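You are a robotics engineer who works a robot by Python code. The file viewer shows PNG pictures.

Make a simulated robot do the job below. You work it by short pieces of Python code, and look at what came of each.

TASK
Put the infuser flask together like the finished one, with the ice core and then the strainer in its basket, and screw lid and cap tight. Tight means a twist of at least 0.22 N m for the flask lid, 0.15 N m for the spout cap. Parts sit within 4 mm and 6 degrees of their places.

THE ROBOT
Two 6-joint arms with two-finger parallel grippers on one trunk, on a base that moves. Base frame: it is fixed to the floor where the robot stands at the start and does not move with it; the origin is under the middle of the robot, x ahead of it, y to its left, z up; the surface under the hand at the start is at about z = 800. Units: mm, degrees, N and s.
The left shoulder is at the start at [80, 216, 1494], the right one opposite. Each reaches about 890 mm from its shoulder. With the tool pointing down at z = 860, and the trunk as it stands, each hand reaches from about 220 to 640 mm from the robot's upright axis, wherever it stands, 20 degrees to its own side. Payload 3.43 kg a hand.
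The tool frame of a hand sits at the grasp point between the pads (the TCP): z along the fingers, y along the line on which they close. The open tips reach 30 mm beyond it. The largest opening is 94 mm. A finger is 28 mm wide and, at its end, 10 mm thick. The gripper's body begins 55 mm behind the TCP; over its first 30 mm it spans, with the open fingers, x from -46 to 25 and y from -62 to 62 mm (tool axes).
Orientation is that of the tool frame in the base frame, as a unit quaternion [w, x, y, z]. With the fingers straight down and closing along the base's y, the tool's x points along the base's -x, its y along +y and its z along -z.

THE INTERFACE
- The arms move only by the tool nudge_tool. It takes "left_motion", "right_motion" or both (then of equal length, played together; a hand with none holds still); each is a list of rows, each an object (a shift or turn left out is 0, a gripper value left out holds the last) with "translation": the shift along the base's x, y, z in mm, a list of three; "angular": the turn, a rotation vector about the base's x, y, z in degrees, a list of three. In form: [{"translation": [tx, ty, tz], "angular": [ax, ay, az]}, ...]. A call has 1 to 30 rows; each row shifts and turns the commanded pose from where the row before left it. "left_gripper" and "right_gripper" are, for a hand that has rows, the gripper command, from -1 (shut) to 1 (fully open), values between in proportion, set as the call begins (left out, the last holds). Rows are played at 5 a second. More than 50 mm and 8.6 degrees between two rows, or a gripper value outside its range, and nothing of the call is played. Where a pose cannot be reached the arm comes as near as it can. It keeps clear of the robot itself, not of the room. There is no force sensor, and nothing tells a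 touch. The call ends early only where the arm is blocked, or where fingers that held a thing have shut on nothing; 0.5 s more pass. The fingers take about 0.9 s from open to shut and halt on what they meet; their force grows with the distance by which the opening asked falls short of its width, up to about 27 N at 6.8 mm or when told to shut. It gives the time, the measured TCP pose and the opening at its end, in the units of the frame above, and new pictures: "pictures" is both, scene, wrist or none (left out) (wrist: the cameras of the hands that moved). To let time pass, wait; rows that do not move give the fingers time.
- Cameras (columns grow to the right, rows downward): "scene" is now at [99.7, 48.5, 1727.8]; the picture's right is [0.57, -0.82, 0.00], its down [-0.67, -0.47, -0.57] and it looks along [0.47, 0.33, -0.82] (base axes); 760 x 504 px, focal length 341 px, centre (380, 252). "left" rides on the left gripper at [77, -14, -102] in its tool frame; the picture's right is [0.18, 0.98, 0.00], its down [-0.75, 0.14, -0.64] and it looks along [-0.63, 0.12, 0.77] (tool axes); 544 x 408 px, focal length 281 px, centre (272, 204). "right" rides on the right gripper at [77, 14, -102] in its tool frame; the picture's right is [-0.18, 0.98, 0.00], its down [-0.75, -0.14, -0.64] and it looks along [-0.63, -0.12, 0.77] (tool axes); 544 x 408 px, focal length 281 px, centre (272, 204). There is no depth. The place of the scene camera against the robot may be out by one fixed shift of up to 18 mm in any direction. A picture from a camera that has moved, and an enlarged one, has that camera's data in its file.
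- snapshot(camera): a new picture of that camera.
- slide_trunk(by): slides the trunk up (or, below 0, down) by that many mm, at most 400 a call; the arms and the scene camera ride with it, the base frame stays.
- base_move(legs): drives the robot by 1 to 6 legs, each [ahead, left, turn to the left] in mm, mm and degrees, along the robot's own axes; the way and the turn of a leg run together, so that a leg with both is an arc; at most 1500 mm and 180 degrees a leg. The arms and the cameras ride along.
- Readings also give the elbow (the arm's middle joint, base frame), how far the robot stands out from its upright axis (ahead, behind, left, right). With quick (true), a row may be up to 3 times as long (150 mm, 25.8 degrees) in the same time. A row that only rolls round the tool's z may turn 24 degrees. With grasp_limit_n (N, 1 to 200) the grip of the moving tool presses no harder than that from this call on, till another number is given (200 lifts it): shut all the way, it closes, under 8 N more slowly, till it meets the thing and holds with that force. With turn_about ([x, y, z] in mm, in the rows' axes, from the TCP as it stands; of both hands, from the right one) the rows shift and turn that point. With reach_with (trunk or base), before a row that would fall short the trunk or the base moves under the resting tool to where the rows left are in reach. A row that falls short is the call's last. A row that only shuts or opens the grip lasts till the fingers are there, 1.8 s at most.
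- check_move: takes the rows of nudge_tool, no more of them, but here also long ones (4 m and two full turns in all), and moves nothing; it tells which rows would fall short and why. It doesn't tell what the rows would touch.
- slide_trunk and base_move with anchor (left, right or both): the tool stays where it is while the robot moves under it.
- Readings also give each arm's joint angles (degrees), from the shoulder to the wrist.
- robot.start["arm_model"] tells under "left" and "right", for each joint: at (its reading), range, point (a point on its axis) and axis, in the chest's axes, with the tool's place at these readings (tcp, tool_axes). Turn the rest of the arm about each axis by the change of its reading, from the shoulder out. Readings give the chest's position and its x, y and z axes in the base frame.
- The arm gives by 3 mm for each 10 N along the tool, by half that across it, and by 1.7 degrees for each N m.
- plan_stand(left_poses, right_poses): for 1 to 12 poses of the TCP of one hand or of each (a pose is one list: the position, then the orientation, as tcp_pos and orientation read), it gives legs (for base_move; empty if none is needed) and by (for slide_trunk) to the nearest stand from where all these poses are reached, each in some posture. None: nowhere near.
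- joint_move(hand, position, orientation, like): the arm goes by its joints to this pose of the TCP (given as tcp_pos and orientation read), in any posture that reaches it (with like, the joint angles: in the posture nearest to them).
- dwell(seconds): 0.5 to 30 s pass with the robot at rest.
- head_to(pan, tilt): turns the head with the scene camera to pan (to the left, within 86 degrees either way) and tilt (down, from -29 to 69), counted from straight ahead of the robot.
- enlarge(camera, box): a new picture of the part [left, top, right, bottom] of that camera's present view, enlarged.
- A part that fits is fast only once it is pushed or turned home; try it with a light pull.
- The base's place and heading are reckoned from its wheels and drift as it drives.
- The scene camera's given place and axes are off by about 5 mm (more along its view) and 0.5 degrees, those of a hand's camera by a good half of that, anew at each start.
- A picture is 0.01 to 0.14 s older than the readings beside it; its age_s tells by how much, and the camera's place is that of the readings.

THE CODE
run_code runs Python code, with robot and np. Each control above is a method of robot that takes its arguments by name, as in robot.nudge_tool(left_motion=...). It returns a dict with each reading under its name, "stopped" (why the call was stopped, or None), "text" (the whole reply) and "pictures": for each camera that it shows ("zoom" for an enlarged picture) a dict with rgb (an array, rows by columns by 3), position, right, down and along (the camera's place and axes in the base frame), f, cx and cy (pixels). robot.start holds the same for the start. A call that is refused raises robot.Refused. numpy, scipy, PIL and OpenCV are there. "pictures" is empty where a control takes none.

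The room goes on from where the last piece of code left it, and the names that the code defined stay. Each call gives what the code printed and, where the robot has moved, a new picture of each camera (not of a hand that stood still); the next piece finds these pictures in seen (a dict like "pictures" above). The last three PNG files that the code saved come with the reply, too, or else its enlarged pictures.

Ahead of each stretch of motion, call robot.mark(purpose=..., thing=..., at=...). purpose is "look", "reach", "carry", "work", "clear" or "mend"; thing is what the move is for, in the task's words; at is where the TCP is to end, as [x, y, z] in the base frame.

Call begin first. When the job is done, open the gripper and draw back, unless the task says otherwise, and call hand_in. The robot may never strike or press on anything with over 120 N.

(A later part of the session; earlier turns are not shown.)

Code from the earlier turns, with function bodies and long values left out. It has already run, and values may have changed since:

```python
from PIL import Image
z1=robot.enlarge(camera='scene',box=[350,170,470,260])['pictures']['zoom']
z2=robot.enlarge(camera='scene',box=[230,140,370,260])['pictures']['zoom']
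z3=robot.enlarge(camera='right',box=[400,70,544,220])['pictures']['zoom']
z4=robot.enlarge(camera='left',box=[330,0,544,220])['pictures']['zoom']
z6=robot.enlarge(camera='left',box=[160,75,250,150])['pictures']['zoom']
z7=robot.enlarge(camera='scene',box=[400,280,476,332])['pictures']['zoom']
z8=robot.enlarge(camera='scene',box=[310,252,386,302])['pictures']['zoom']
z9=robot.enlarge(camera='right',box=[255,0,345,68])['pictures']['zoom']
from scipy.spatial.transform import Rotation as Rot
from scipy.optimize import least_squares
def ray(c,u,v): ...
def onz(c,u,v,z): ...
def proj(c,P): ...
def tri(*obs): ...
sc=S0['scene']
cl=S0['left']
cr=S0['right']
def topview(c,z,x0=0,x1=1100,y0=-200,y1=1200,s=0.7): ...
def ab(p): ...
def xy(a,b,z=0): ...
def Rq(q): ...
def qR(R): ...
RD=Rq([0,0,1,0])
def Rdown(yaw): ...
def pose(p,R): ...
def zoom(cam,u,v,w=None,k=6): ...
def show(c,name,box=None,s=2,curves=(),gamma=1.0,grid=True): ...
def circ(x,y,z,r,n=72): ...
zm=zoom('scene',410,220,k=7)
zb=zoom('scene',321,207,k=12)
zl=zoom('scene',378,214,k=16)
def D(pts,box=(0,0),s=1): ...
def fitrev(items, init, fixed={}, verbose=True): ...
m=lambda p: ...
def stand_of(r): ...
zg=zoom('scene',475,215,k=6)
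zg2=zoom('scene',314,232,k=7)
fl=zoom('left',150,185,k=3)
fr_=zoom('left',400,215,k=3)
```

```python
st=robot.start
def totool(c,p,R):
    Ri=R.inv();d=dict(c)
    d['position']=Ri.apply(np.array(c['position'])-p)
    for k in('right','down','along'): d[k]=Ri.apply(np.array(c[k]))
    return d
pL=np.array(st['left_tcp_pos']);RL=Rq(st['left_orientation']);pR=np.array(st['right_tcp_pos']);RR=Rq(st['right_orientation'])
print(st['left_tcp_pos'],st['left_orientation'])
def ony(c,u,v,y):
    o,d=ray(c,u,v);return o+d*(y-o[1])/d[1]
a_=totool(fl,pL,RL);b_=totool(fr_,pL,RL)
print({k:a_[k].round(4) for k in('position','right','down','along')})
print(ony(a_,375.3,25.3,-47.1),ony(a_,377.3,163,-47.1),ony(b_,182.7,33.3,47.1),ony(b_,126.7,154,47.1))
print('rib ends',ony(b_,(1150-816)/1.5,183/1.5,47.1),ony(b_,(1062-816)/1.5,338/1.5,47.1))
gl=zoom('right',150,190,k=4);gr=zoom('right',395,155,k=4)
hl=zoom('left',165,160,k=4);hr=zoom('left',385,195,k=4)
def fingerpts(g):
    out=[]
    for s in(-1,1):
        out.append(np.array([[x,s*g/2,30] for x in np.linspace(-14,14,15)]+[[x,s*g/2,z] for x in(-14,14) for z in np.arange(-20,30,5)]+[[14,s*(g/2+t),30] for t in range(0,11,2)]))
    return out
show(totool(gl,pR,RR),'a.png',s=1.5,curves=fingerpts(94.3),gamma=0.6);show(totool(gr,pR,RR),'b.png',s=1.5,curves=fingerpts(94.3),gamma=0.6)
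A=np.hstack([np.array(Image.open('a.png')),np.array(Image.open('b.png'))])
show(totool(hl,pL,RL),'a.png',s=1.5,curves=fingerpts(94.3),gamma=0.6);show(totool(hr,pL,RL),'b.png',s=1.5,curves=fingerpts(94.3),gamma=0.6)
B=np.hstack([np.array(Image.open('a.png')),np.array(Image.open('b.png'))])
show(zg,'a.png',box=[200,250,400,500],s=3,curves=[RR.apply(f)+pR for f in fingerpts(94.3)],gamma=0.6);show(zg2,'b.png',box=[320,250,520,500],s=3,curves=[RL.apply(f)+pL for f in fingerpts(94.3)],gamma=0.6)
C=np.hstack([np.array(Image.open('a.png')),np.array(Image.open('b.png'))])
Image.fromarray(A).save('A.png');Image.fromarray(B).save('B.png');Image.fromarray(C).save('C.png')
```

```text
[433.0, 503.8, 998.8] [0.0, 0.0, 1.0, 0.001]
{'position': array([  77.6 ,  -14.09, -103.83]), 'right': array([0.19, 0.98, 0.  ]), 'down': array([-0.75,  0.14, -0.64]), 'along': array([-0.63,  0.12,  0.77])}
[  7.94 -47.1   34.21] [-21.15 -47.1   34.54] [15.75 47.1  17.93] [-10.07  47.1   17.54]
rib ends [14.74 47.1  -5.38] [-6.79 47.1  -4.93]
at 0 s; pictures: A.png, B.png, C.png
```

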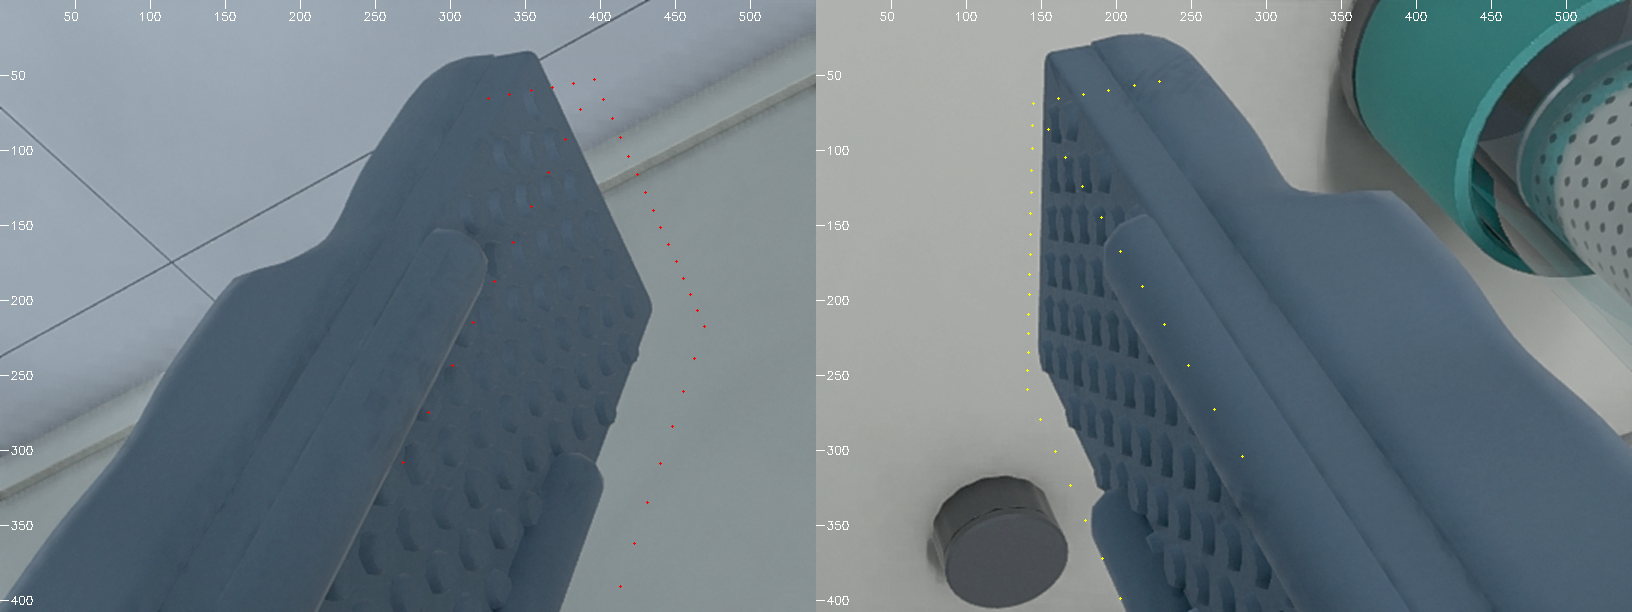

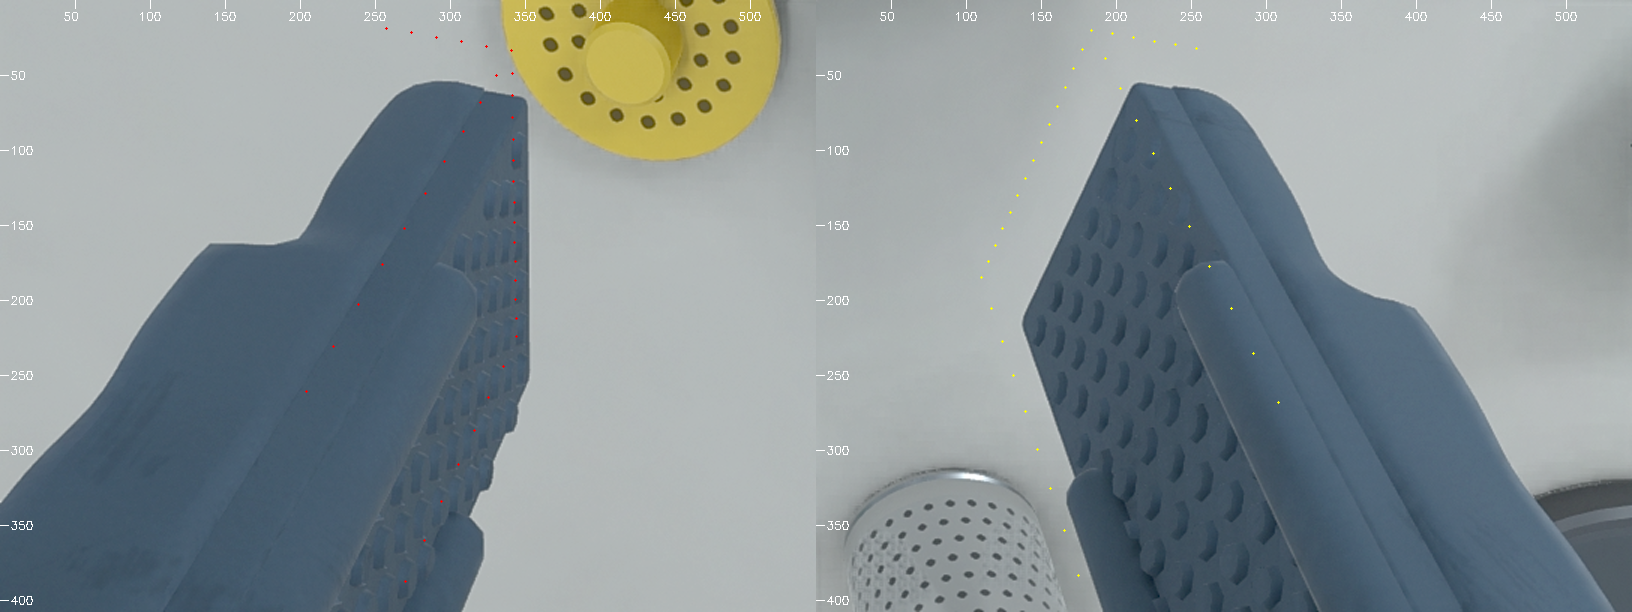

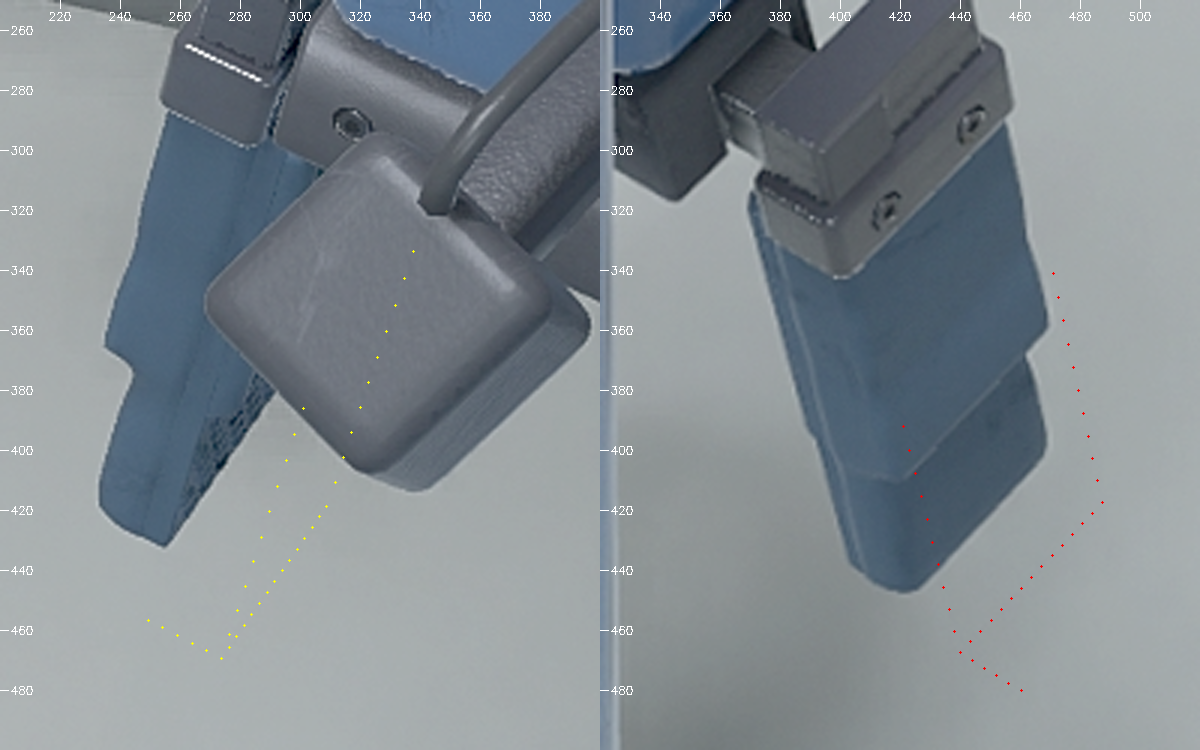

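```python
scr={'left':[(118,275),(204,285),(391,305),(459,313)],'right':[(67,306),(143,298),(351,274),(449,264)]}
ZS={h:[zoom(h,u,v,k=8) for u,v in scr[h]] for h in scr}
rows=[np.hstack([z['rgb'][54:354,122:422] for z in ZS[h]]) for h in scr]
Image.fromarray((255*(np.vstack(rows)/255.)**0.5).astype(np.uint8)).save('A.png')
```

```text
at 0 s; pictures: A.png
```

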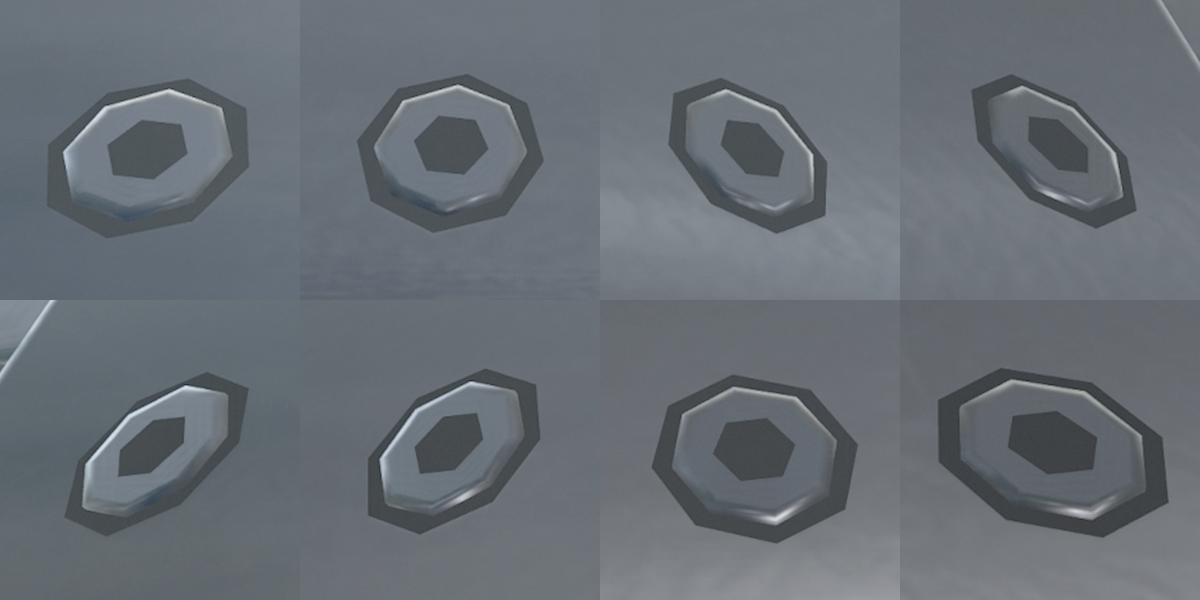

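```python
sp={'left':[(148,150),(151,145),(153,148.5),(158.5,144)],'right':[(152,146.5),(149,145.5),(154,150),(153,142.5)]}
def nrm(c,u,v): return np.array([(u-c['cx'])/c['f'],(v-c['cy'])/c['f']])
OB={h:[nrm(z,u+122,v+54) for z,(u,v) in zip(ZS[h],sp[h])] for h in sp}
OB['left']+= [nrm(hl,351.3,65.3),nrm(hl,352.7,252),nrm(hr,212.7,54.7),nrm(hr,136.7,216)]
OB['right']+=[nrm(gl,356,33.3),nrm(gl,435.3,206.7),nrm(gr,152.7,34.7),nrm(gr,148.7,244)]
def camR(c): return Rot.from_matrix(np.stack([c['right'],c['down'],c['along']],1))
NOM={'left':(np.array([77,-14,-102.]),RL.inv()*camR(cl)),'right':(np.array([77,14,-102.]),RR.inv()*camR(cr))}
def res(x):
    sx,sz,y1,y2,hw,hg=x[12:];out=[]
    P=np.array([[sx,-y2,sz],[sx,-y1,sz],[sx,y1,sz],[sx,y2,sz],[hw,-hg,30],[-hw,-hg,30],[hw,hg,30],[-hw,hg,30]])
    for i,h in enumerate(('left','right')):
        t=NOM[h][0]+x[6*i:6*i+3];R=NOM[h][1]*Rot.from_rotvec(np.radians(x[6*i+3:6*i+6]))
        Q=R.inv().apply(P-t);e=(Q[:,:2]/Q[:,2:]-np.array(OB[h]))*281.4
        e[:4]/=0.15;e[4:]/=0.35
        out+=list(e.ravel())+list(x[6*i:6*i+3]/3)+list(x[6*i+3:6*i+6]/0.3)
    out+=[(hw-14)/0.5,(hg-47.2)/0.4]
    return np.array(out)
s=least_squares(res,[0]*12+[25,-62,20,40,14,47.1])
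print(s.x[:6],s.x[6:12],s.x[12:],s.cost);print(s.fun)
print(np.sqrt(np.diag(np.linalg.inv(s.jac.T@s.jac))))
CAL={h:(NOM[h][0]+s.x[6*i:6*i+3],NOM[h][1]*Rot.from_rotvec(np.radians(s.x[6*i+3:6*i+6]))) for i,h in enumerate(('left','right'))}
print(NOM['left'][1].as_matrix().T.round(4).tolist(),NOM['right'][1].as_matrix().T.round(4).tolist())
r=robot.snapshot(camera='left');print(r['text'],r['pictures']['left']['position'],r['pictures']['left']['along'].tolist())
```

```text
[ 1.77 -2.92  3.05  0.08  0.   -0.1 ] [-5.12  0.91  5.49  0.1   0.06  0.17] [ 24.96 -63.64  21.56  39.29  13.91  47.68] 14.684370805176922
[-0.19 -0.15  0.32  0.14 -0.17 -0.15 -0.01  0.18  0.03 -0.69  0.25  1.36  0.35 -0.9  -0.48  0.21  0.59 -0.97  1.02  0.26  0.02 -0.34 -0.17  0.61
 -0.07 -1.28  0.51  0.06 -0.3   0.53 -0.51  0.61  0.94  1.01  0.21  1.17 -0.37 -2.8  -1.71  0.3   1.83  0.35  0.19  0.57 -0.19  1.21]
[0.72 0.24 0.96 0.2  0.08 0.04 0.68 0.2  0.94 0.2  0.07 0.04 0.51 0.72 0.21 0.38 0.12 0.34]
[[0.1853, 0.9827, 0.0002], [-0.7534, 0.1422, -0.642], [-0.6309, 0.1189, 0.7667]] [[-0.1842, 0.9829, 0.0028], [-0.7542, -0.1395, -0.6416], [-0.6303, -0.1202, 0.767]]
taken [ 355.4  489.5 1102.6] [0.6309, 0.1204, -0.7665]
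at 0 s; pictures: none, as the robot has not moved
```

```python
def tcam(c,h):
    d=dict(c);t,R=CAL[h];M=R.as_matrix()
    d.update(position=t,right=M[:,0],down=M[:,1],along=M[:,2]);return d
def wcam(c,h,p,Rt):
    d=dict(c);t,R=CAL[h];M=(Rt*R).as_matrix()
    d.update(position=Rt.apply(t)+p,right=M[:,0],down=M[:,1],along=M[:,2]);return d
def onx(c,u,v,x):
    o,d=ray(c,u,v);return o+d*(x-o[0])/d[0]
for uv in [(100,241),(478,283),(57,338),(513,364)]: print(onx(tcam(cl,'left'),*uv,24.8))
for uv in [(63,277),(468,228),(7,358),(536,316)]: print(onx(tcam(cr,'right'),*uv,24.8))
# scene camera offset from fingertips
def res2(d):
    c1=dict(zg);c1['position']=zg['position']+d;c2=dict(zg2);c2['position']=zg2['position']+d
    pr=np.array([560,107.1,1148.7]);pl=np.array([432.3,503.7,1000])
    return np.r_[(proj(c1,RR.apply([14,47.6,30])+pr)[0]-[255.3,432.7]),(proj(c2,RL.apply([14,-47.6,30])+pl)[0]-[403.5,438.5])/2,d/12]
print(least_squares(res2,[0,0,0]).x)
# arm model
m=st['arm_model']['left'];P=np.array(m['point']);a0=m['at']
u=np.array([np.cos(np.radians(a0[0])),np.sin(np.radians(a0[0])),0])
def pl2(v): return np.array([v@u,v[2]])
up=pl2(P[3]-P[1]);fo=pl2(P[5]-P[3])
L1=np.linalg.norm(up);L2=np.linalg.norm(fo)
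o1=np.degrees(np.arctan2(up[0],-up[1]))-a0[1];o2=np.degrees(np.arctan2(fo[0],-fo[1]))-a0[1]-a0[3]
print(L1,L2,o1,o2)
LIM=np.array([[-107,107],[-66,124],[2,147],[-164,164],[-115,115],[-172,172]],float)
def wrap(a): return (a+180)%360-180
def ik(h,p,R,chest,hd):
    # returns list of (joints[6], margin, elbow, wrist)
    Rc=Rot.from_euler('z',hd,degrees=True);sg=1 if h=='left' else -1
    w=np.array(p)-205*R.apply([0,0,1]);sh=np.array([79.6,215.6*sg,0.2])
    v=Rc.inv().apply(w-chest)-sh;j1=np.degrees(np.arctan2(v[1],v[0]));rr=np.hypot(v[0],v[1]);d=np.linalg.norm(v)
    if d>L1+L2-0.5: return []
    e=np.degrees(np.arccos((d*d-L1*L1-L2*L2)/(2*L1*L2)))
    t1=np.degrees(np.arctan2(rr,-v[2]))-np.degrees(np.arctan2(L2*np.sin(np.radians(e)),L1+L2*np.cos(np.radians(e))))
    j2=t1-o1;j4=t1+e-o2-j2
    R1=Rc*Rot.from_euler('z',j1,degrees=True)
    el=chest+Rc.apply(sh)+R1.apply([L1*np.sin(np.radians(t1)),0,-L1*np.cos(np.radians(t1))])
    Rf=R1*Rot.from_euler('y',-(j2+j4),degrees=True)
    A,B,C=(Rf.inv()*R*RD.inv()).as_euler('ZYZ',degrees=True)
    out=[]
    for q in ((A,-B,C),(wrap(A+180),B,wrap(C+180))):
        J=np.array([j1*sg,j2,j4,q[0]*sg,q[1],q[2]*sg]);out.append((J,float(np.min(np.minimum(J-LIM[:,0],LIM[:,1]-J))),el,w))
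    return out
ch=np.array(st['chest position'])
print(ik('left',pL,RL,ch,0)[0],ik('right',pR,RR,ch,0)[0])
```

```text
[ 24.8  -46.54 -55.26]
[ 24.8   50.34 -53.89]
[ 24.8  -43.78 -76.94]
[ 24.8   45.66 -74.68]
[ 24.8  -45.8  -55.24]
[ 24.8   46.56 -55.68]
[ 24.8  -46.02 -73.83]
[ 24.8   46.73 -74.61]
[  6.06  -8.06 -23.25]
364.41067275281415 319.69299334732256 5.847171392167958 -6.63285276737696
(array([  39.07,   16.73,   88.18,   -0.09, -104.83,  -39.1 ]), 10.167856343732836, array([ 187.4 ,  303.97, 1157.81]), array([ 433.  ,  503.39, 1203.8 ])) (array([ -33.74,   43.27,   71.13,    0.1 , -114.34,   33.78]), 0.6563821096695932, array([ 307.93,  -62.38, 1255.81]), array([ 561.1 ,  106.69, 1353.4 ]))
at 0 s; pictures: none, as the robot has not moved
```

```python
pr0=np.array([560,107.1,1148.7]);pl0=np.array([432.3,503.7,1000])
L_=lambda c:wcam(c,'left',pl0,RL);R_=lambda c:wcam(c,'right',pr0,RR)
DS=np.array([6,-8,-23.])
def S_(c):
    d=dict(c);d['position']=c['position']+DS;return d
print('strainer knob',tri((L_(z6),254,242.5),(S_(z8),330.5,222)))
print('ice knob',tri((S_(z7),399,187),(R_(z9),285,119)))
print('model cap',tri((S_(z1),381,139),(R_(z3),519,331)))
print('loop',onz(S_(zl),372.7,315,809.6),onz(R_(z3),494,114,809.6))
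print('lid',onz(S_(z2),211,321,865),onz(L_(z4),498,357,865))
Ps=fitrev([
(L_(z4),[(176,135),(186,90),(220,52),(265,38),(295,43)],0,'r'),
(L_(z4),[(203,175),(222,115),(270,72),(320,57),(365,78),(382,125),(365,180),(320,222),(265,237),(220,218)],'h','r'),
(L_(z4),[(212,175),(230,120),(275,81),(320,69),(358,88),(371,125),(355,175),(315,213),(265,229),(226,211)],'h','ri'),
(L_(z4),[(214,184),(240,186),(280,168),(308,135),(317,100),(309,72)],0,'ri')],
dict(x=407,y=614,r=40,h=50,ri=36),dict(z0=800))
zf=zoom('left',455,243,k=6);zn=zoom('left',515,335,k=4);zc=zoom('right',358,194,k=8)
show(zf,'A.png',s=1.5,gamma=0.6);show(zn,'B.png',s=1.5,gamma=0.8);show(zc,'C.png',s=1.5,gamma=0.6)
```

```text
strainer knob (array([482.2, 438.2, 822.4]), [0.9, 0.9])
ice knob (array([533.3, 145.9, 898.9]), [0.2, 0.2])
model cap (array([ 715.4,  360.7, 1009.4]), [0.8, 0.8])
loop [731.28 486.35 809.6 ] [733.34 485.56 809.6 ]
lid [479.91 775.88 865.  ] [481.92 774.88 865.  ]
{'x': 404.7, 'y': 609.3, 'r': 38.0, 'h': 58.3, 'ri': 33.6} rms 0.5
at 0 s; pictures: A.png, B.png, C.png
```

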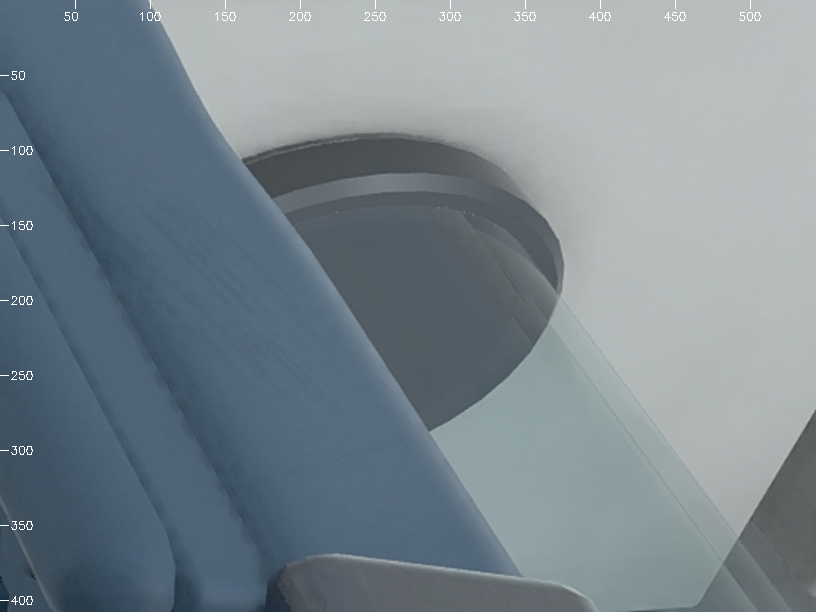

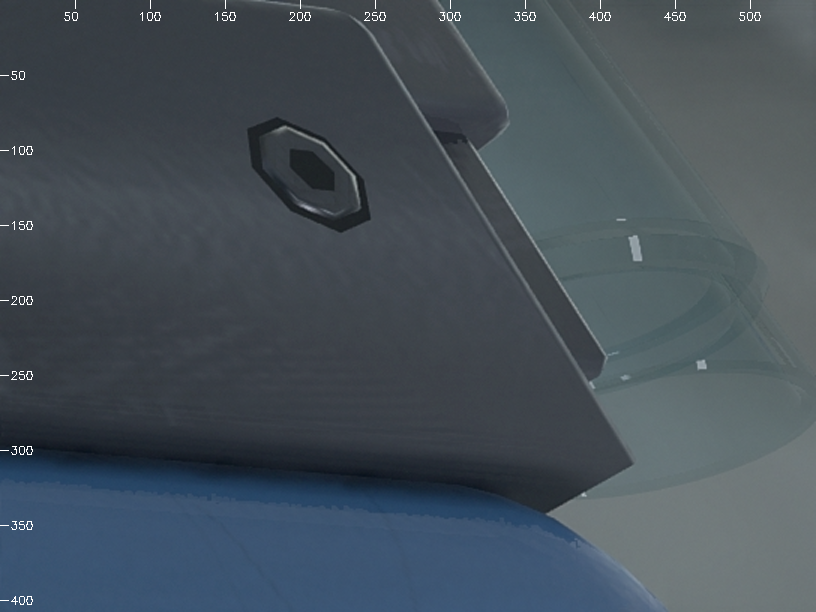

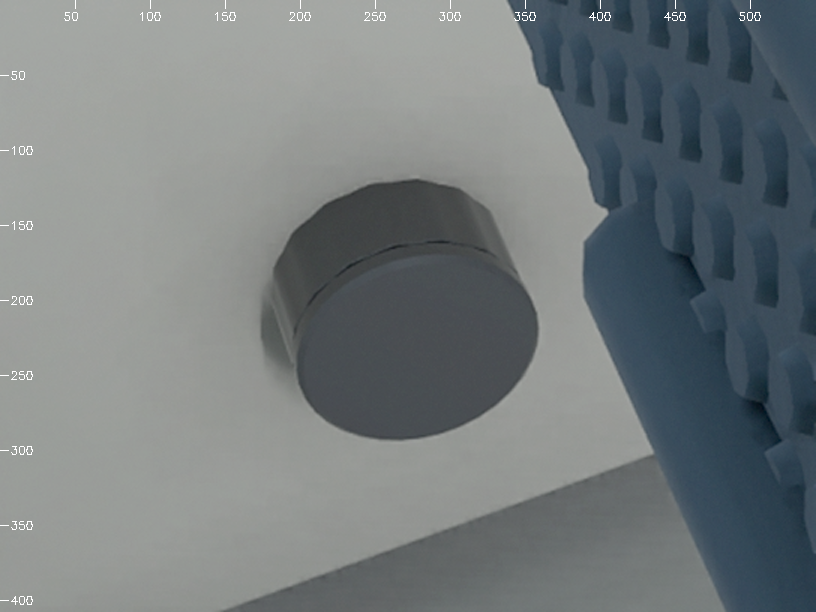

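```python
m=lambda p:D(p,(0,0),1.5)
Pbo=fitrev([(L_(zf),m([(243,160),(300,142),(375,134),(450,143),(505,168)]),0,'rf'),
(L_(zf),m([(272,200),(330,181),(410,173),(490,186),(545,220),(564,270),(545,330),(490,390),(430,430)]),'zf','rf'),
(L_(zn),m([(598,392),(660,372),(730,364),(790,375),(815,410),(770,445),(690,480),(590,497)]),'zt','rn'),
(L_(zn),m([(548,238),(600,222),(660,218),(720,230),(765,262)]),'zs','rb')],dict(x=620,y=825,rf=38,zf=10,zt=170,rn=29,zs=150,rb=33),dict(z0=800))
Pc=fitrev([(R_(zc),m([(274,272),(312,217),(378,183),(418,179),(460,188),(490,208)]),0,'r'),
(R_(zc),m([(297,365),(325,300),(380,260),(440,250),(505,270),(538,325),(510,390),(455,428),(390,440),(325,420)]),'h','r')],dict(x=850,y=220,r=20,h=21),dict(z0=800))
OBJ=dict(bottle=(Pbo['x'],Pbo['y']),cap=(Pc['x'],Pc['y']),sleeve=(404.7,609.3),lid=(481,775),loop=(732,486),ice=(533,146),strainer=(482,438),basket=(633,643),model=(704,355))
for k,v in OBJ.items(): print(k,ab(v))
for uv in [(494,420),(300,362)]: print('edge',ab(onz(S_(sc),*uv,800)))
def Rside(psi,th,up=True):
    p,t=np.radians(psi),np.radians(th)
    z=np.array([np.cos(p)*np.cos(t),np.sin(p)*np.cos(t),-np.sin(t)]);x=np.array([np.cos(p)*np.sin(t),np.sin(p)*np.sin(t),np.cos(t)])*(1 if up else -1)
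    return Rot.from_matrix(np.stack([x,np.cross(z,x),z],1))
T0=18.3
def tst(h,a,b,z,psi,th,up,dz=0,a0=155,b0=255,dl=8):
    s=ik(h,xy(a,b,z),Rside(psi+T0,th,up),xy(a0,b0,1494+dz),T0+dl)
    return ' | '.join(str(J.round(0).astype(int).tolist())+' m%d'%mg for J,mg,_,_ in s)
for nm,(a,b,z,th) in dict(bottle=(845,585,930,20),W=(675,415,930,20),sleeve=(575,451,845,20),Whigh=(675,415,1025,20),Wlow=(675,415,855,20)).items():
    print(nm)
    for psi in (-70,-55,-40,-25,-10,10,25,40): print('  ',psi,tst('left',a,b,z,psi,th,True,dz=-30))
```

```text
{'x': 624.5, 'y': 808.4, 'rf': 38.3, 'zf': 9.4, 'zt': 169.8, 'rn': 28.0, 'zs': 146.7, 'rb': 34.3} rms 0.84
{'x': 851.9, 'y': 224.5, 'r': 19.7, 'h': 19.6} rms 0.25
bottle [846.75 571.43]
cap [879.31 -54.34]
sleeve [575.55 451.41]
lid [700.02 584.77]
loop [847.58 231.58]
ice [551.89 -28.74]
strainer [595.15 264.5 ]
basket [802.88 411.72]
model [779.86 116.  ]
edge [ 324.02 -218.5 ]
edge [318.92 286.9 ]
bottle
   -70 
   -55 
   -40 
   -25 
   -10 [9, 26, 42, 90, -25, 80] m39 | [9, 26, 42, -90, 25, -100] m39
   10 [1, 22, 48, -76, -1, -104] m46 | [1, 22, 48, 104, 1, 76] m46
   25 [-5, 25, 44, -90, -21, -82] m41 | [-5, 25, 44, 90, 21, 98] m41
   40 [-10, 34, 28, -93, -39, -69] m26 | [-10, 34, 28, 87, 39, 111] m26
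W
   -70 [8, 14, 60, 72, -81, 76] m33 | [8, 14, 60, -108, 81, -104] m33
   -55 [6, 5, 72, 74, -67, 84] m48 | [6, 5, 72, -106, 67, -96] m48
   -40 [2, -2, 80, 74, -49, 92] m64 | [2, -2, 80, -106, 49, -88] m57
   -25 [-5, -7, 85, 69, -28, 103] m59 | [-5, -7, 85, -111, 28, -77] m53
   -10 [-14, -9, 87, 23, -9, 156] m15 | [-14, -9, 87, -157, 9, -24] m6
   10 [-27, -7, 85, -70, -29, -102] m59 | [-27, -7, 85, 110, 29, 78] m53
   25 [-34, -2, 80, -74, -50, -91] m64 | [-34, -2, 80, 106, 50, 89] m57
   40 [-38, 6, 71, -73, -67, -84] m47 | [-38, 6, 71, 107, 67, 96] m47
sleeve
   -70 [19, 8, 51, 70, -85, 59] m29 | [19, 8, 51, -110, 85, -121] m29
   -55 [18, -1, 62, 76, -73, 65] m41 | [18, -1, 62, -104, 73, -115] m41
   -40 [15, -9, 70, 84, -57, 68] m57 | [15, -9, 70, -96, 57, -112] m57
   -25 [7, -14, 75, 95, -37, 67] m51 | [7, -14, 75, -85, 37, -113] m51
   -10 [-6, -18, 77, 132, -15, 43] m31 | [-6, -18, 77, -48, 15, -137] m34
   10 [-27, -16, 76, -104, -28, -63] m49 | [-27, -16, 76, 76, 28, 117] m49
   25 [-37, -11, 72, -88, -50, -68] m54 | [-37, -11, 72, 92, 50, 112] m54
   40 [-42, -4, 66, -79, -67, -66] m47 | [-42, -4, 66, 101, 67, 114] m47
Whigh
   -70 [8, 11, 83, 70, -87, 94] m27 | [8, 11, 83, -110, 87, -86] m27
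   -55 [6, 3, 93, 67, -73, 102] m42 | [6, 3, 93, -113, 73, -78] m42
   -40 [2, -4, 100, 61, -56, 112] m46 | [2, -4, 100, -119, 56, -68] m45
   -25 [-5, -9, 105, 46, -38, 130] m41 | [-5, -9, 105, -134, 38, -50] m30
   -10 [-14, -12, 107, 8, -26, 172] m0 | [-14, -12, 107, -172, 26, -8] m-7
   10 [-27, -9, 105, -47, -39, -129] m42 | [-27, -9, 105, 133, 39, 51] m31
   25 [-34, -4, 100, -61, -57, -112] m47 | [-34, -4, 100, 119, 57, 68] m45
   40 [-38, 3, 92, -67, -73, -102] m41 | [-38, 3, 92, 113, 73, 78] m41
Wlow
   -70 
   -55 [6, 13, 46, 82, -63, 65] m43 | [6, 13, 46, -98, 63, -115] m43
   -40 [2, 4, 58, 88, -46, 70] m55 | [2, 4, 58, -92, 46, -110] m55
   -25 [-5, -1, 64, 99, -27, 70] m62 | [-5, -1, 64, -81, 27, -110] m61
   -10 [-14, -3, 67, 152, -7, 27] m12 | [-14, -3, 67, -28, 7, -153] m18
   10 [-27, -1, 64, -98, -28, -70] m62 | [-27, -1, 64, 82, 28, 110] m62
   25 [-34, 5, 57, -88, -47, -70] m55 | [-34, 5, 57, 92, 47, 110] m55
   40 [-38, 14, 45, -82, -63, -64] m43 | [-38, 14, 45, 98, 63, 116] m43
at 0 s; pictures: none, as the robot has not moved
```

```python
from scipy.interpolate import PchipInterpolator
from scipy.spatial.transform import Slerp
CMD={'left':[pl0.copy(),RD],'right':[pr0.copy(),RD]}
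LAST=dict(st);LOG=[]
def dense(p0,R0,wps,blend):
    # polyline through waypoints with rounded corners; returns positions, rotations, cost
    Ps=[np.array(p0,float)]+[np.array(w[0],float) for w in wps];Rs=[R0]
    for w in wps: Rs.append(w[1] if w[1] is not None else Rs[-1])
    n=len(wps);sl=Slerp(np.arange(n+1),Rot.concatenate(Rs))
    s=np.linspace(0,n,200*n+1);P=np.stack([np.interp(s,np.arange(n+1),[p[k] for p in Ps]) for k in range(3)],1)
    for i in range(1,n):
        bl=blend[i-1] if isinstance(blend,(list,tuple)) else blend
        l0=np.linalg.norm(Ps[i]-Ps[i-1]);l1=np.linalg.norm(Ps[i+1]-Ps[i])
        if bl<=0 or min(l0,l1)<1e-6: continue
        f0=min(0.5 if i>1 else 1,bl/l0);f1=min(0.5 if i<n-1 else 1,bl/l1);A=Ps[i]+(Ps[i-1]-Ps[i])*f0;B=Ps[i]+(Ps[i+1]-Ps[i])*f1
        k=(s>=i-f0)&(s<=i+f1);t=np.interp(s[k],[i-f0,i,i+f1],[0,.5,1])[:,None]
        P[k]=(1-t)**2*A+2*t*(1-t)*Ps[i]+t*t*B
    return s,P,sl
def path(h,wps,v=36,w=7.0,blend=40,n=None,start=None):
    p0,R0=start or CMD[h];s,P,sl=dense(p0,R0,wps,blend);R=sl(s)
    c=np.r_[0,np.cumsum(np.maximum(np.linalg.norm(np.diff(P,axis=0),axis=1)/v,np.degrees((R[1:]*R[:-1].inv()).magnitude())/w)+1e-9)]
    n0=int(np.ceil(c[-1]+(1.8 if c[-1]>2 else 0.8)));n=max(n or 0,n0)
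    wt=np.minimum(1,np.minimum(np.arange(n)+1,n-np.arange(n))/2.7);t=np.cumsum(wt)/wt.sum()
    si=np.clip(np.interp(t*c[-1],c,s),0,s[-1])
    return [(np.array([np.interp(x,s,P[:,k]) for k in range(3)]),sl(x)) for x in si]
def torows(h,ps):
    p,R=CMD[h];rows=[]
    for q,Q in ps:
        rows.append({'translation':[float(x) for x in q-p],'angular':[float(x) for x in np.degrees((Q*R.inv()).as_rotvec())]});p,R=q,Q
    return rows
def ikpath(h,ps,dz=0,step=1):
    ch=np.array(LAST['chest position'])+[0,0,dz];ax=LAST['chest axes'][0];hd=np.degrees(np.arctan2(ax[1],ax[0]))
    J0=np.array(LAST[h+'_joint angles'])[[0,1,3,4,5,6]]
    for i,(p,R) in enumerate(ps):
        s=ik(h,p,R,ch,hd)
        if not s: print(i,'out of reach');continue
        J,mg,el,w=min(s,key=lambda x:np.abs(x[0]-J0).sum())
        if i%step==0 or i==len(ps)-1 or mg<2: print(i,J.round(0),'m%d'%mg,'dJ%d'%np.abs(J-J0).max(),'tcp',ab(p).round(0),round(p[2]),'wrist',ab(w).round(0),round(w[2]))
        J0=J
def upd(r,pr=True):
    LAST.update({k:v for k,v in r.items()})
    if pr:
        print('t',r.get('t'),'stopped',r['stopped'],'chest',r.get('chest position'))
        for h in('left','right'):
            p=np.array(r[h+'_tcp_pos']);R=Rq(r[h+'_orientation'])
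            print(' ',h,p,'err',(p-CMD[h][0]).round(1),np.degrees((R*CMD[h][1].inv()).as_rotvec()).round(2),'gap',r[h+'_finger_gap'],r[h+'_joint angles'])
def play(left=None,right=None,lg=None,rg=None,pr=True,**kw):
    PS={h:list(p) for h,p in(('left',left),('right',right)) if p is not None}
    n=max(len(p) for p in PS.values())
    for h in PS: PS[h]+=[PS[h][-1]]*(n-len(PS[h]))
    for i in range(0,n,30):
        a={h+'_motion':torows(h,PS[h][i:i+30]) for h in PS}
        if i==0:
            if lg is not None: a['left_gripper']=lg
            if rg is not None: a['right_gripper']=rg
        r=robot.nudge_tool(**a,**kw)
        for h in PS: CMD[h]=[PS[h][i:i+30][-1][0].copy(),PS[h][i:i+30][-1][1]]
        LOG.append(({h:list(CMD[h]) for h in CMD},r))
        if r['stopped']: upd(r);print(r['text']);raise RuntimeError('stopped')
    upd(r,pr);return r
def G(mm): return float(np.clip(mm/47.1-1,-1,1))
def hold(h,n=1): return [(CMD[h][0].copy(),CMD[h][1])]*n
print('floor thing',ab(onz(S_(sc),269,380,0)),ab(onz(S_(sc),437,437,0)))
print('anchored',tst('left',569,342,999,-18,90,False),tst('right',552,-29,985,-18,90,False))
for th in (90,80,75):
    print(th,'basket pick',tst('left',803,412,936,-40,th,True),'\n  place',tst('left',675,415,1116,-40,th,True))
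print('ice',tst('right',675,415,1112,100,90,False))
print('lid',tst('left',700,585,845,100,90,False),tst('left',675,415,1058,100,90,False))
for dz in(-150,-200): print('cap',tst('right',879,-54,833,100,90,False,dz),'loop',tst('right',848,232,832,18,90,False,dz))
for psi in(50,65,80,95): print('hold',psi,tst('right',675,415,905,psi,10,False),'||',tst('right',675,415,905,psi,10,True))
```

```text
floor thing [378.58 643.72] [ 369.6  -181.56]
anchored [-29, 6, 102, 0, -109, 3] m6 | [-29, 6, 102, -180, 109, -177] m-16 [24, -8, 116, 0, -107, 2] m7 | [24, -8, 116, 180, 107, -178] m-16
90 basket pick  
  place [-16, 25, 97, 0, -122, 148] m-7 | [-16, 25, 97, -180, 122, -32] m-16
80 basket pick [-12, 44, 31, 6, -67, 142] m28 | [-12, 44, 31, -174, 67, -38] m-9 
  place [-13, 21, 104, 6, -116, 149] m-1 | [-13, 21, 104, -174, 116, -31] m-9
75 basket pick [-11, 39, 39, 10, -66, 140] m31 | [-11, 39, 39, -170, 66, -40] m-6 
  place [-12, 19, 106, 9, -112, 149] m2 | [-12, 19, 106, -171, 112, -31] m-6
ice [-33, 36, 78, 0, -114, -59] m1 | [-33, 36, 78, 180, 114, 121] m-16
lid [4, 34, 32, 0, -66, 88] m29 | [4, 34, 32, -180, 66, -92] m-16 [-16, 22, 91, 0, -113, 108] m1 | [-16, 22, 91, -180, 113, -72] m-16
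cap  loop 
cap [18, 53, 31, 0, -84, -110] m29 | [18, 53, 31, 180, 84, 70] m-16 loop [-9, 48, 41, 0, -89, -1] m25 | [-9, 48, 41, 180, 89, 179] m-16
hold 50 [-28, 11, 46, 149, -26, -154] m15 | [-28, 11, 46, -31, 26, 26] m44 || [-28, 11, 46, 149, -26, 26] m15 | [-28, 11, 46, -31, 26, -154] m18
hold 65 [-21, 16, 38, 119, -42, -134] m36 | [-21, 16, 38, -61, 42, 46] m36 || [-21, 16, 38, 119, -42, 46] m36 | [-21, 16, 38, -61, 42, -134] m36
hold 80  || 
hold 95  ||
at 0 s; pictures: none, as the robot has not moved
```

```python
def Rt(psi): return Rside(psi+T0,90,False)
tgt=[533,146,975]
robot.mark(purpose='reach',thing='ice core',at=tgt)
ps=path('right',[(tgt,Rt(40))]);ikpath('right',ps,step=4)
r=play(right=ps,rg=G(40),pictures='wrist')
ice1=zoom('right',*proj(r['pictures']['right'],[533,146,870])[0],k=3)
print('cam-derived tcp',np.array(ice1['position'])-CMD['right'][1].apply(NOM['right'][0]))
th=np.radians(26);V=np.array([[np.sin(th),-(1-np.cos(th))],[1-np.cos(th),np.sin(th)]])/th
leg=np.linalg.solve(V,xy(155,255)[:2]);print(leg)
robot.mark(purpose='reach',thing='flask parts',at=[433,504,1000])
r=robot.base_move(legs=[[float(leg[0]),float(leg[1]),26.0]],anchor='both');upd(r);print(r['text'])
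```

```text
0 [ -34.   43.   71.   -0. -114.   32.] m1 dJ2 tcp [565. -72.] 1142 wrist [565. -72.] 1347
4 [ -36.   40.   63.   -0. -103.   10.] m11 dJ5 tcp [559. -54.] 1071 wrist [559. -54.] 1276
8 [-38.  40.  49.   0. -89. -13.] m25 dJ5 tcp [554. -34.] 996 wrist [554. -34.] 1201
10 [-39.  41.  43.   0. -84. -20.] m30 dJ2 tcp [552. -29.] 975 wrist [552. -29.] 1180
t 2.8 stopped None chest [-1.1, 0.1, 1494.1]
  left [432.8 503.6 999.1] err [ 0.5 -0.1 -0.9] [0.11 0.   0.  ] gap 94.2 [39.3, 16.6, 0.0, 88.7, 0.0, -105.3, -39.3]
  right [533.1 146.3 976.2] err [0.1 0.3 1.2] [-0.26 -0.01  0.01] gap 39.1 [-38.7, 41.2, 0.0, 43.8, -0.2, -85.1, -19.6]
cam-derived tcp [530.17 146.76 975.9 ]
[131.91 270.54]
t 9.3 stopped None chest [65.0, 294.4, 1493.0]
  left [428.4 507.3 999.2] err [-3.9  3.6 -0.8] [0.23 0.   0.  ] gap 94.2 [-28.4, 6.1, 0.0, 102.7, -0.1, -109.0, 2.5]
  right [529.4 147.9 975.4] err [-3.6  1.9  0.4] [0.1  0.06 0.01] gap 39.1 [23.4, -8.3, 0.0, 114.2, 0.0, -105.9, -55.8]
t: 9.3
left_tcp_pos: [428.4, 507.3, 999.2]
left_orientation: [0.0, 0.0, 1.0, 0.002]
left_finger_gap: 94.2
left_joint angles: [-28.4, 6.1, 0.0, 102.7, -0.1, -109.0, 2.5]
left_elbow: [113.9, 520.1, 1139.7]
right_tcp_pos: [529.4, 147.9, 975.4]
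right_orientation: [0.0, -0.487, 0.873, 0.001]
right_finger_gap: 39.1
right_joint angles: [23.4, -8.3, 0.0, 114.2, 0.0, -105.9, -55.8]
right_elbow: [209.4, 132.3, 1133.6]
trunk travel left (down, up): [-825.0, 15.0]
robot x, y, heading: [60.2, 291.5, 25.8]
stands out: [474.0, 405.0, 339.0, 389.0]
chest position: [65.0, 294.4, 1493.0]
chest axes: [[0.9001, 0.4357, -0.0008], [-0.4357, 0.9001, 0.0], [0.0007, 0.0004, 1.0]]
head pan, tilt: [34.8, 55.1]
at 9 s; pictures: scene, right, left, 059_zoom.png
```

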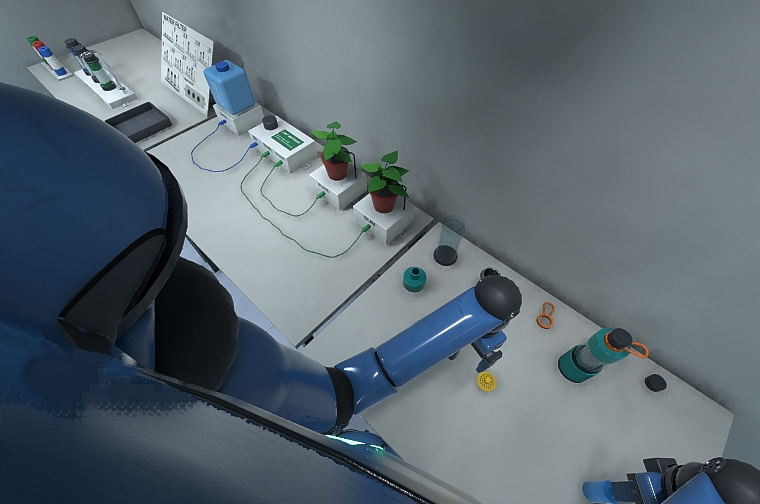

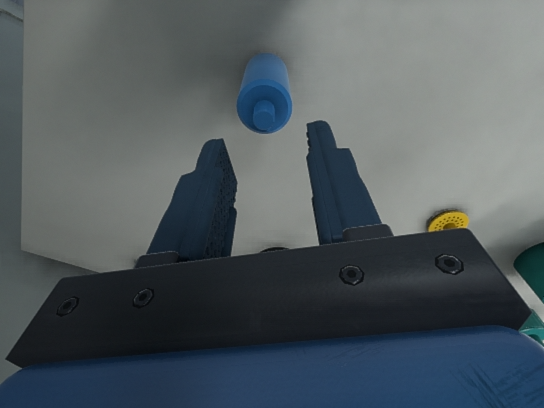

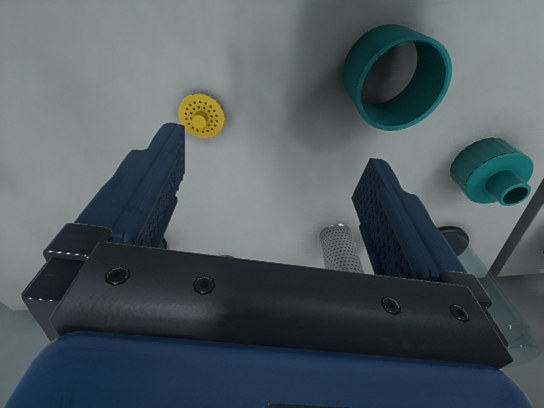

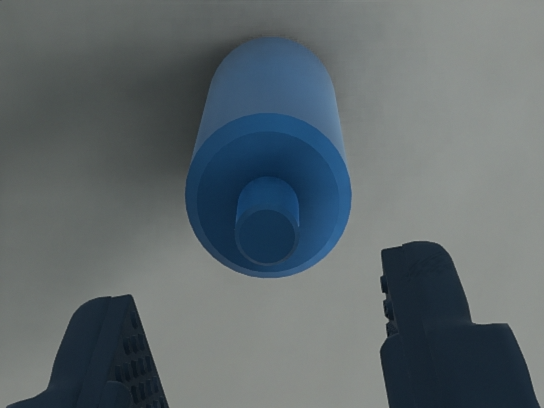

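```python
def tcp(h): return np.array(LAST[h+'_tcp_pos'],float),Rq(LAST[h+'_orientation'])
for h in CMD: CMD[h][0]=tcp(h)[0]
def hz(h,P=None,k=3,uv=None):
    c0=wcam(dict(f=281.4,cx=272.,cy=204.),h,*tcp(h))
    if uv is None: uv=proj(c0,P)[0]
    c=zoom(h,*uv,k=k) if k>1 else robot.snapshot(camera=h)['pictures'][h]
    d=wcam(c,h,*tcp(h));d['tcp']=tcp(h);return d
DS=Rot.from_euler('z',25.8,degrees=True).apply([6,-8,-23.])
def sz(P,k=8):
    c0=S_(robot.snapshot(camera='scene')['pictures']['scene'])
    return S_(zoom('scene',*proj(c0,P)[0],k=k))
print({a:b for a,b in seen['scene'].items() if a!='rgb'})
sb=sz([622,810,885],k=8);show(sb,'A.png',box=[200,0,560,504],s=2.4,gamma=1.0,curves=[circ(622,810,800,38,24),circ(622,810,970,29,24)])
lb=hz('left',[403,611,835],k=3);show(lb,'B.png',s=2,gamma=0.7)
sl_=sz([480,777,830],k=12);show(sl_,'C.png',box=[180,50,580,450],s=2,gamma=0.8)
```

```text
{'position': array([ 132.8,  381.3, 1727.7]), 'right': array([ 0.87, -0.49, -0.  ]), 'down': array([-0.4 , -0.71, -0.57]), 'along': array([ 0.28,  0.5 , -0.82]), 'f': 340.9, 'cx': 380.0, 'cy': 252.0, 'age_s': 0.085}
at 9 s; pictures: A.png, B.png, C.png
```

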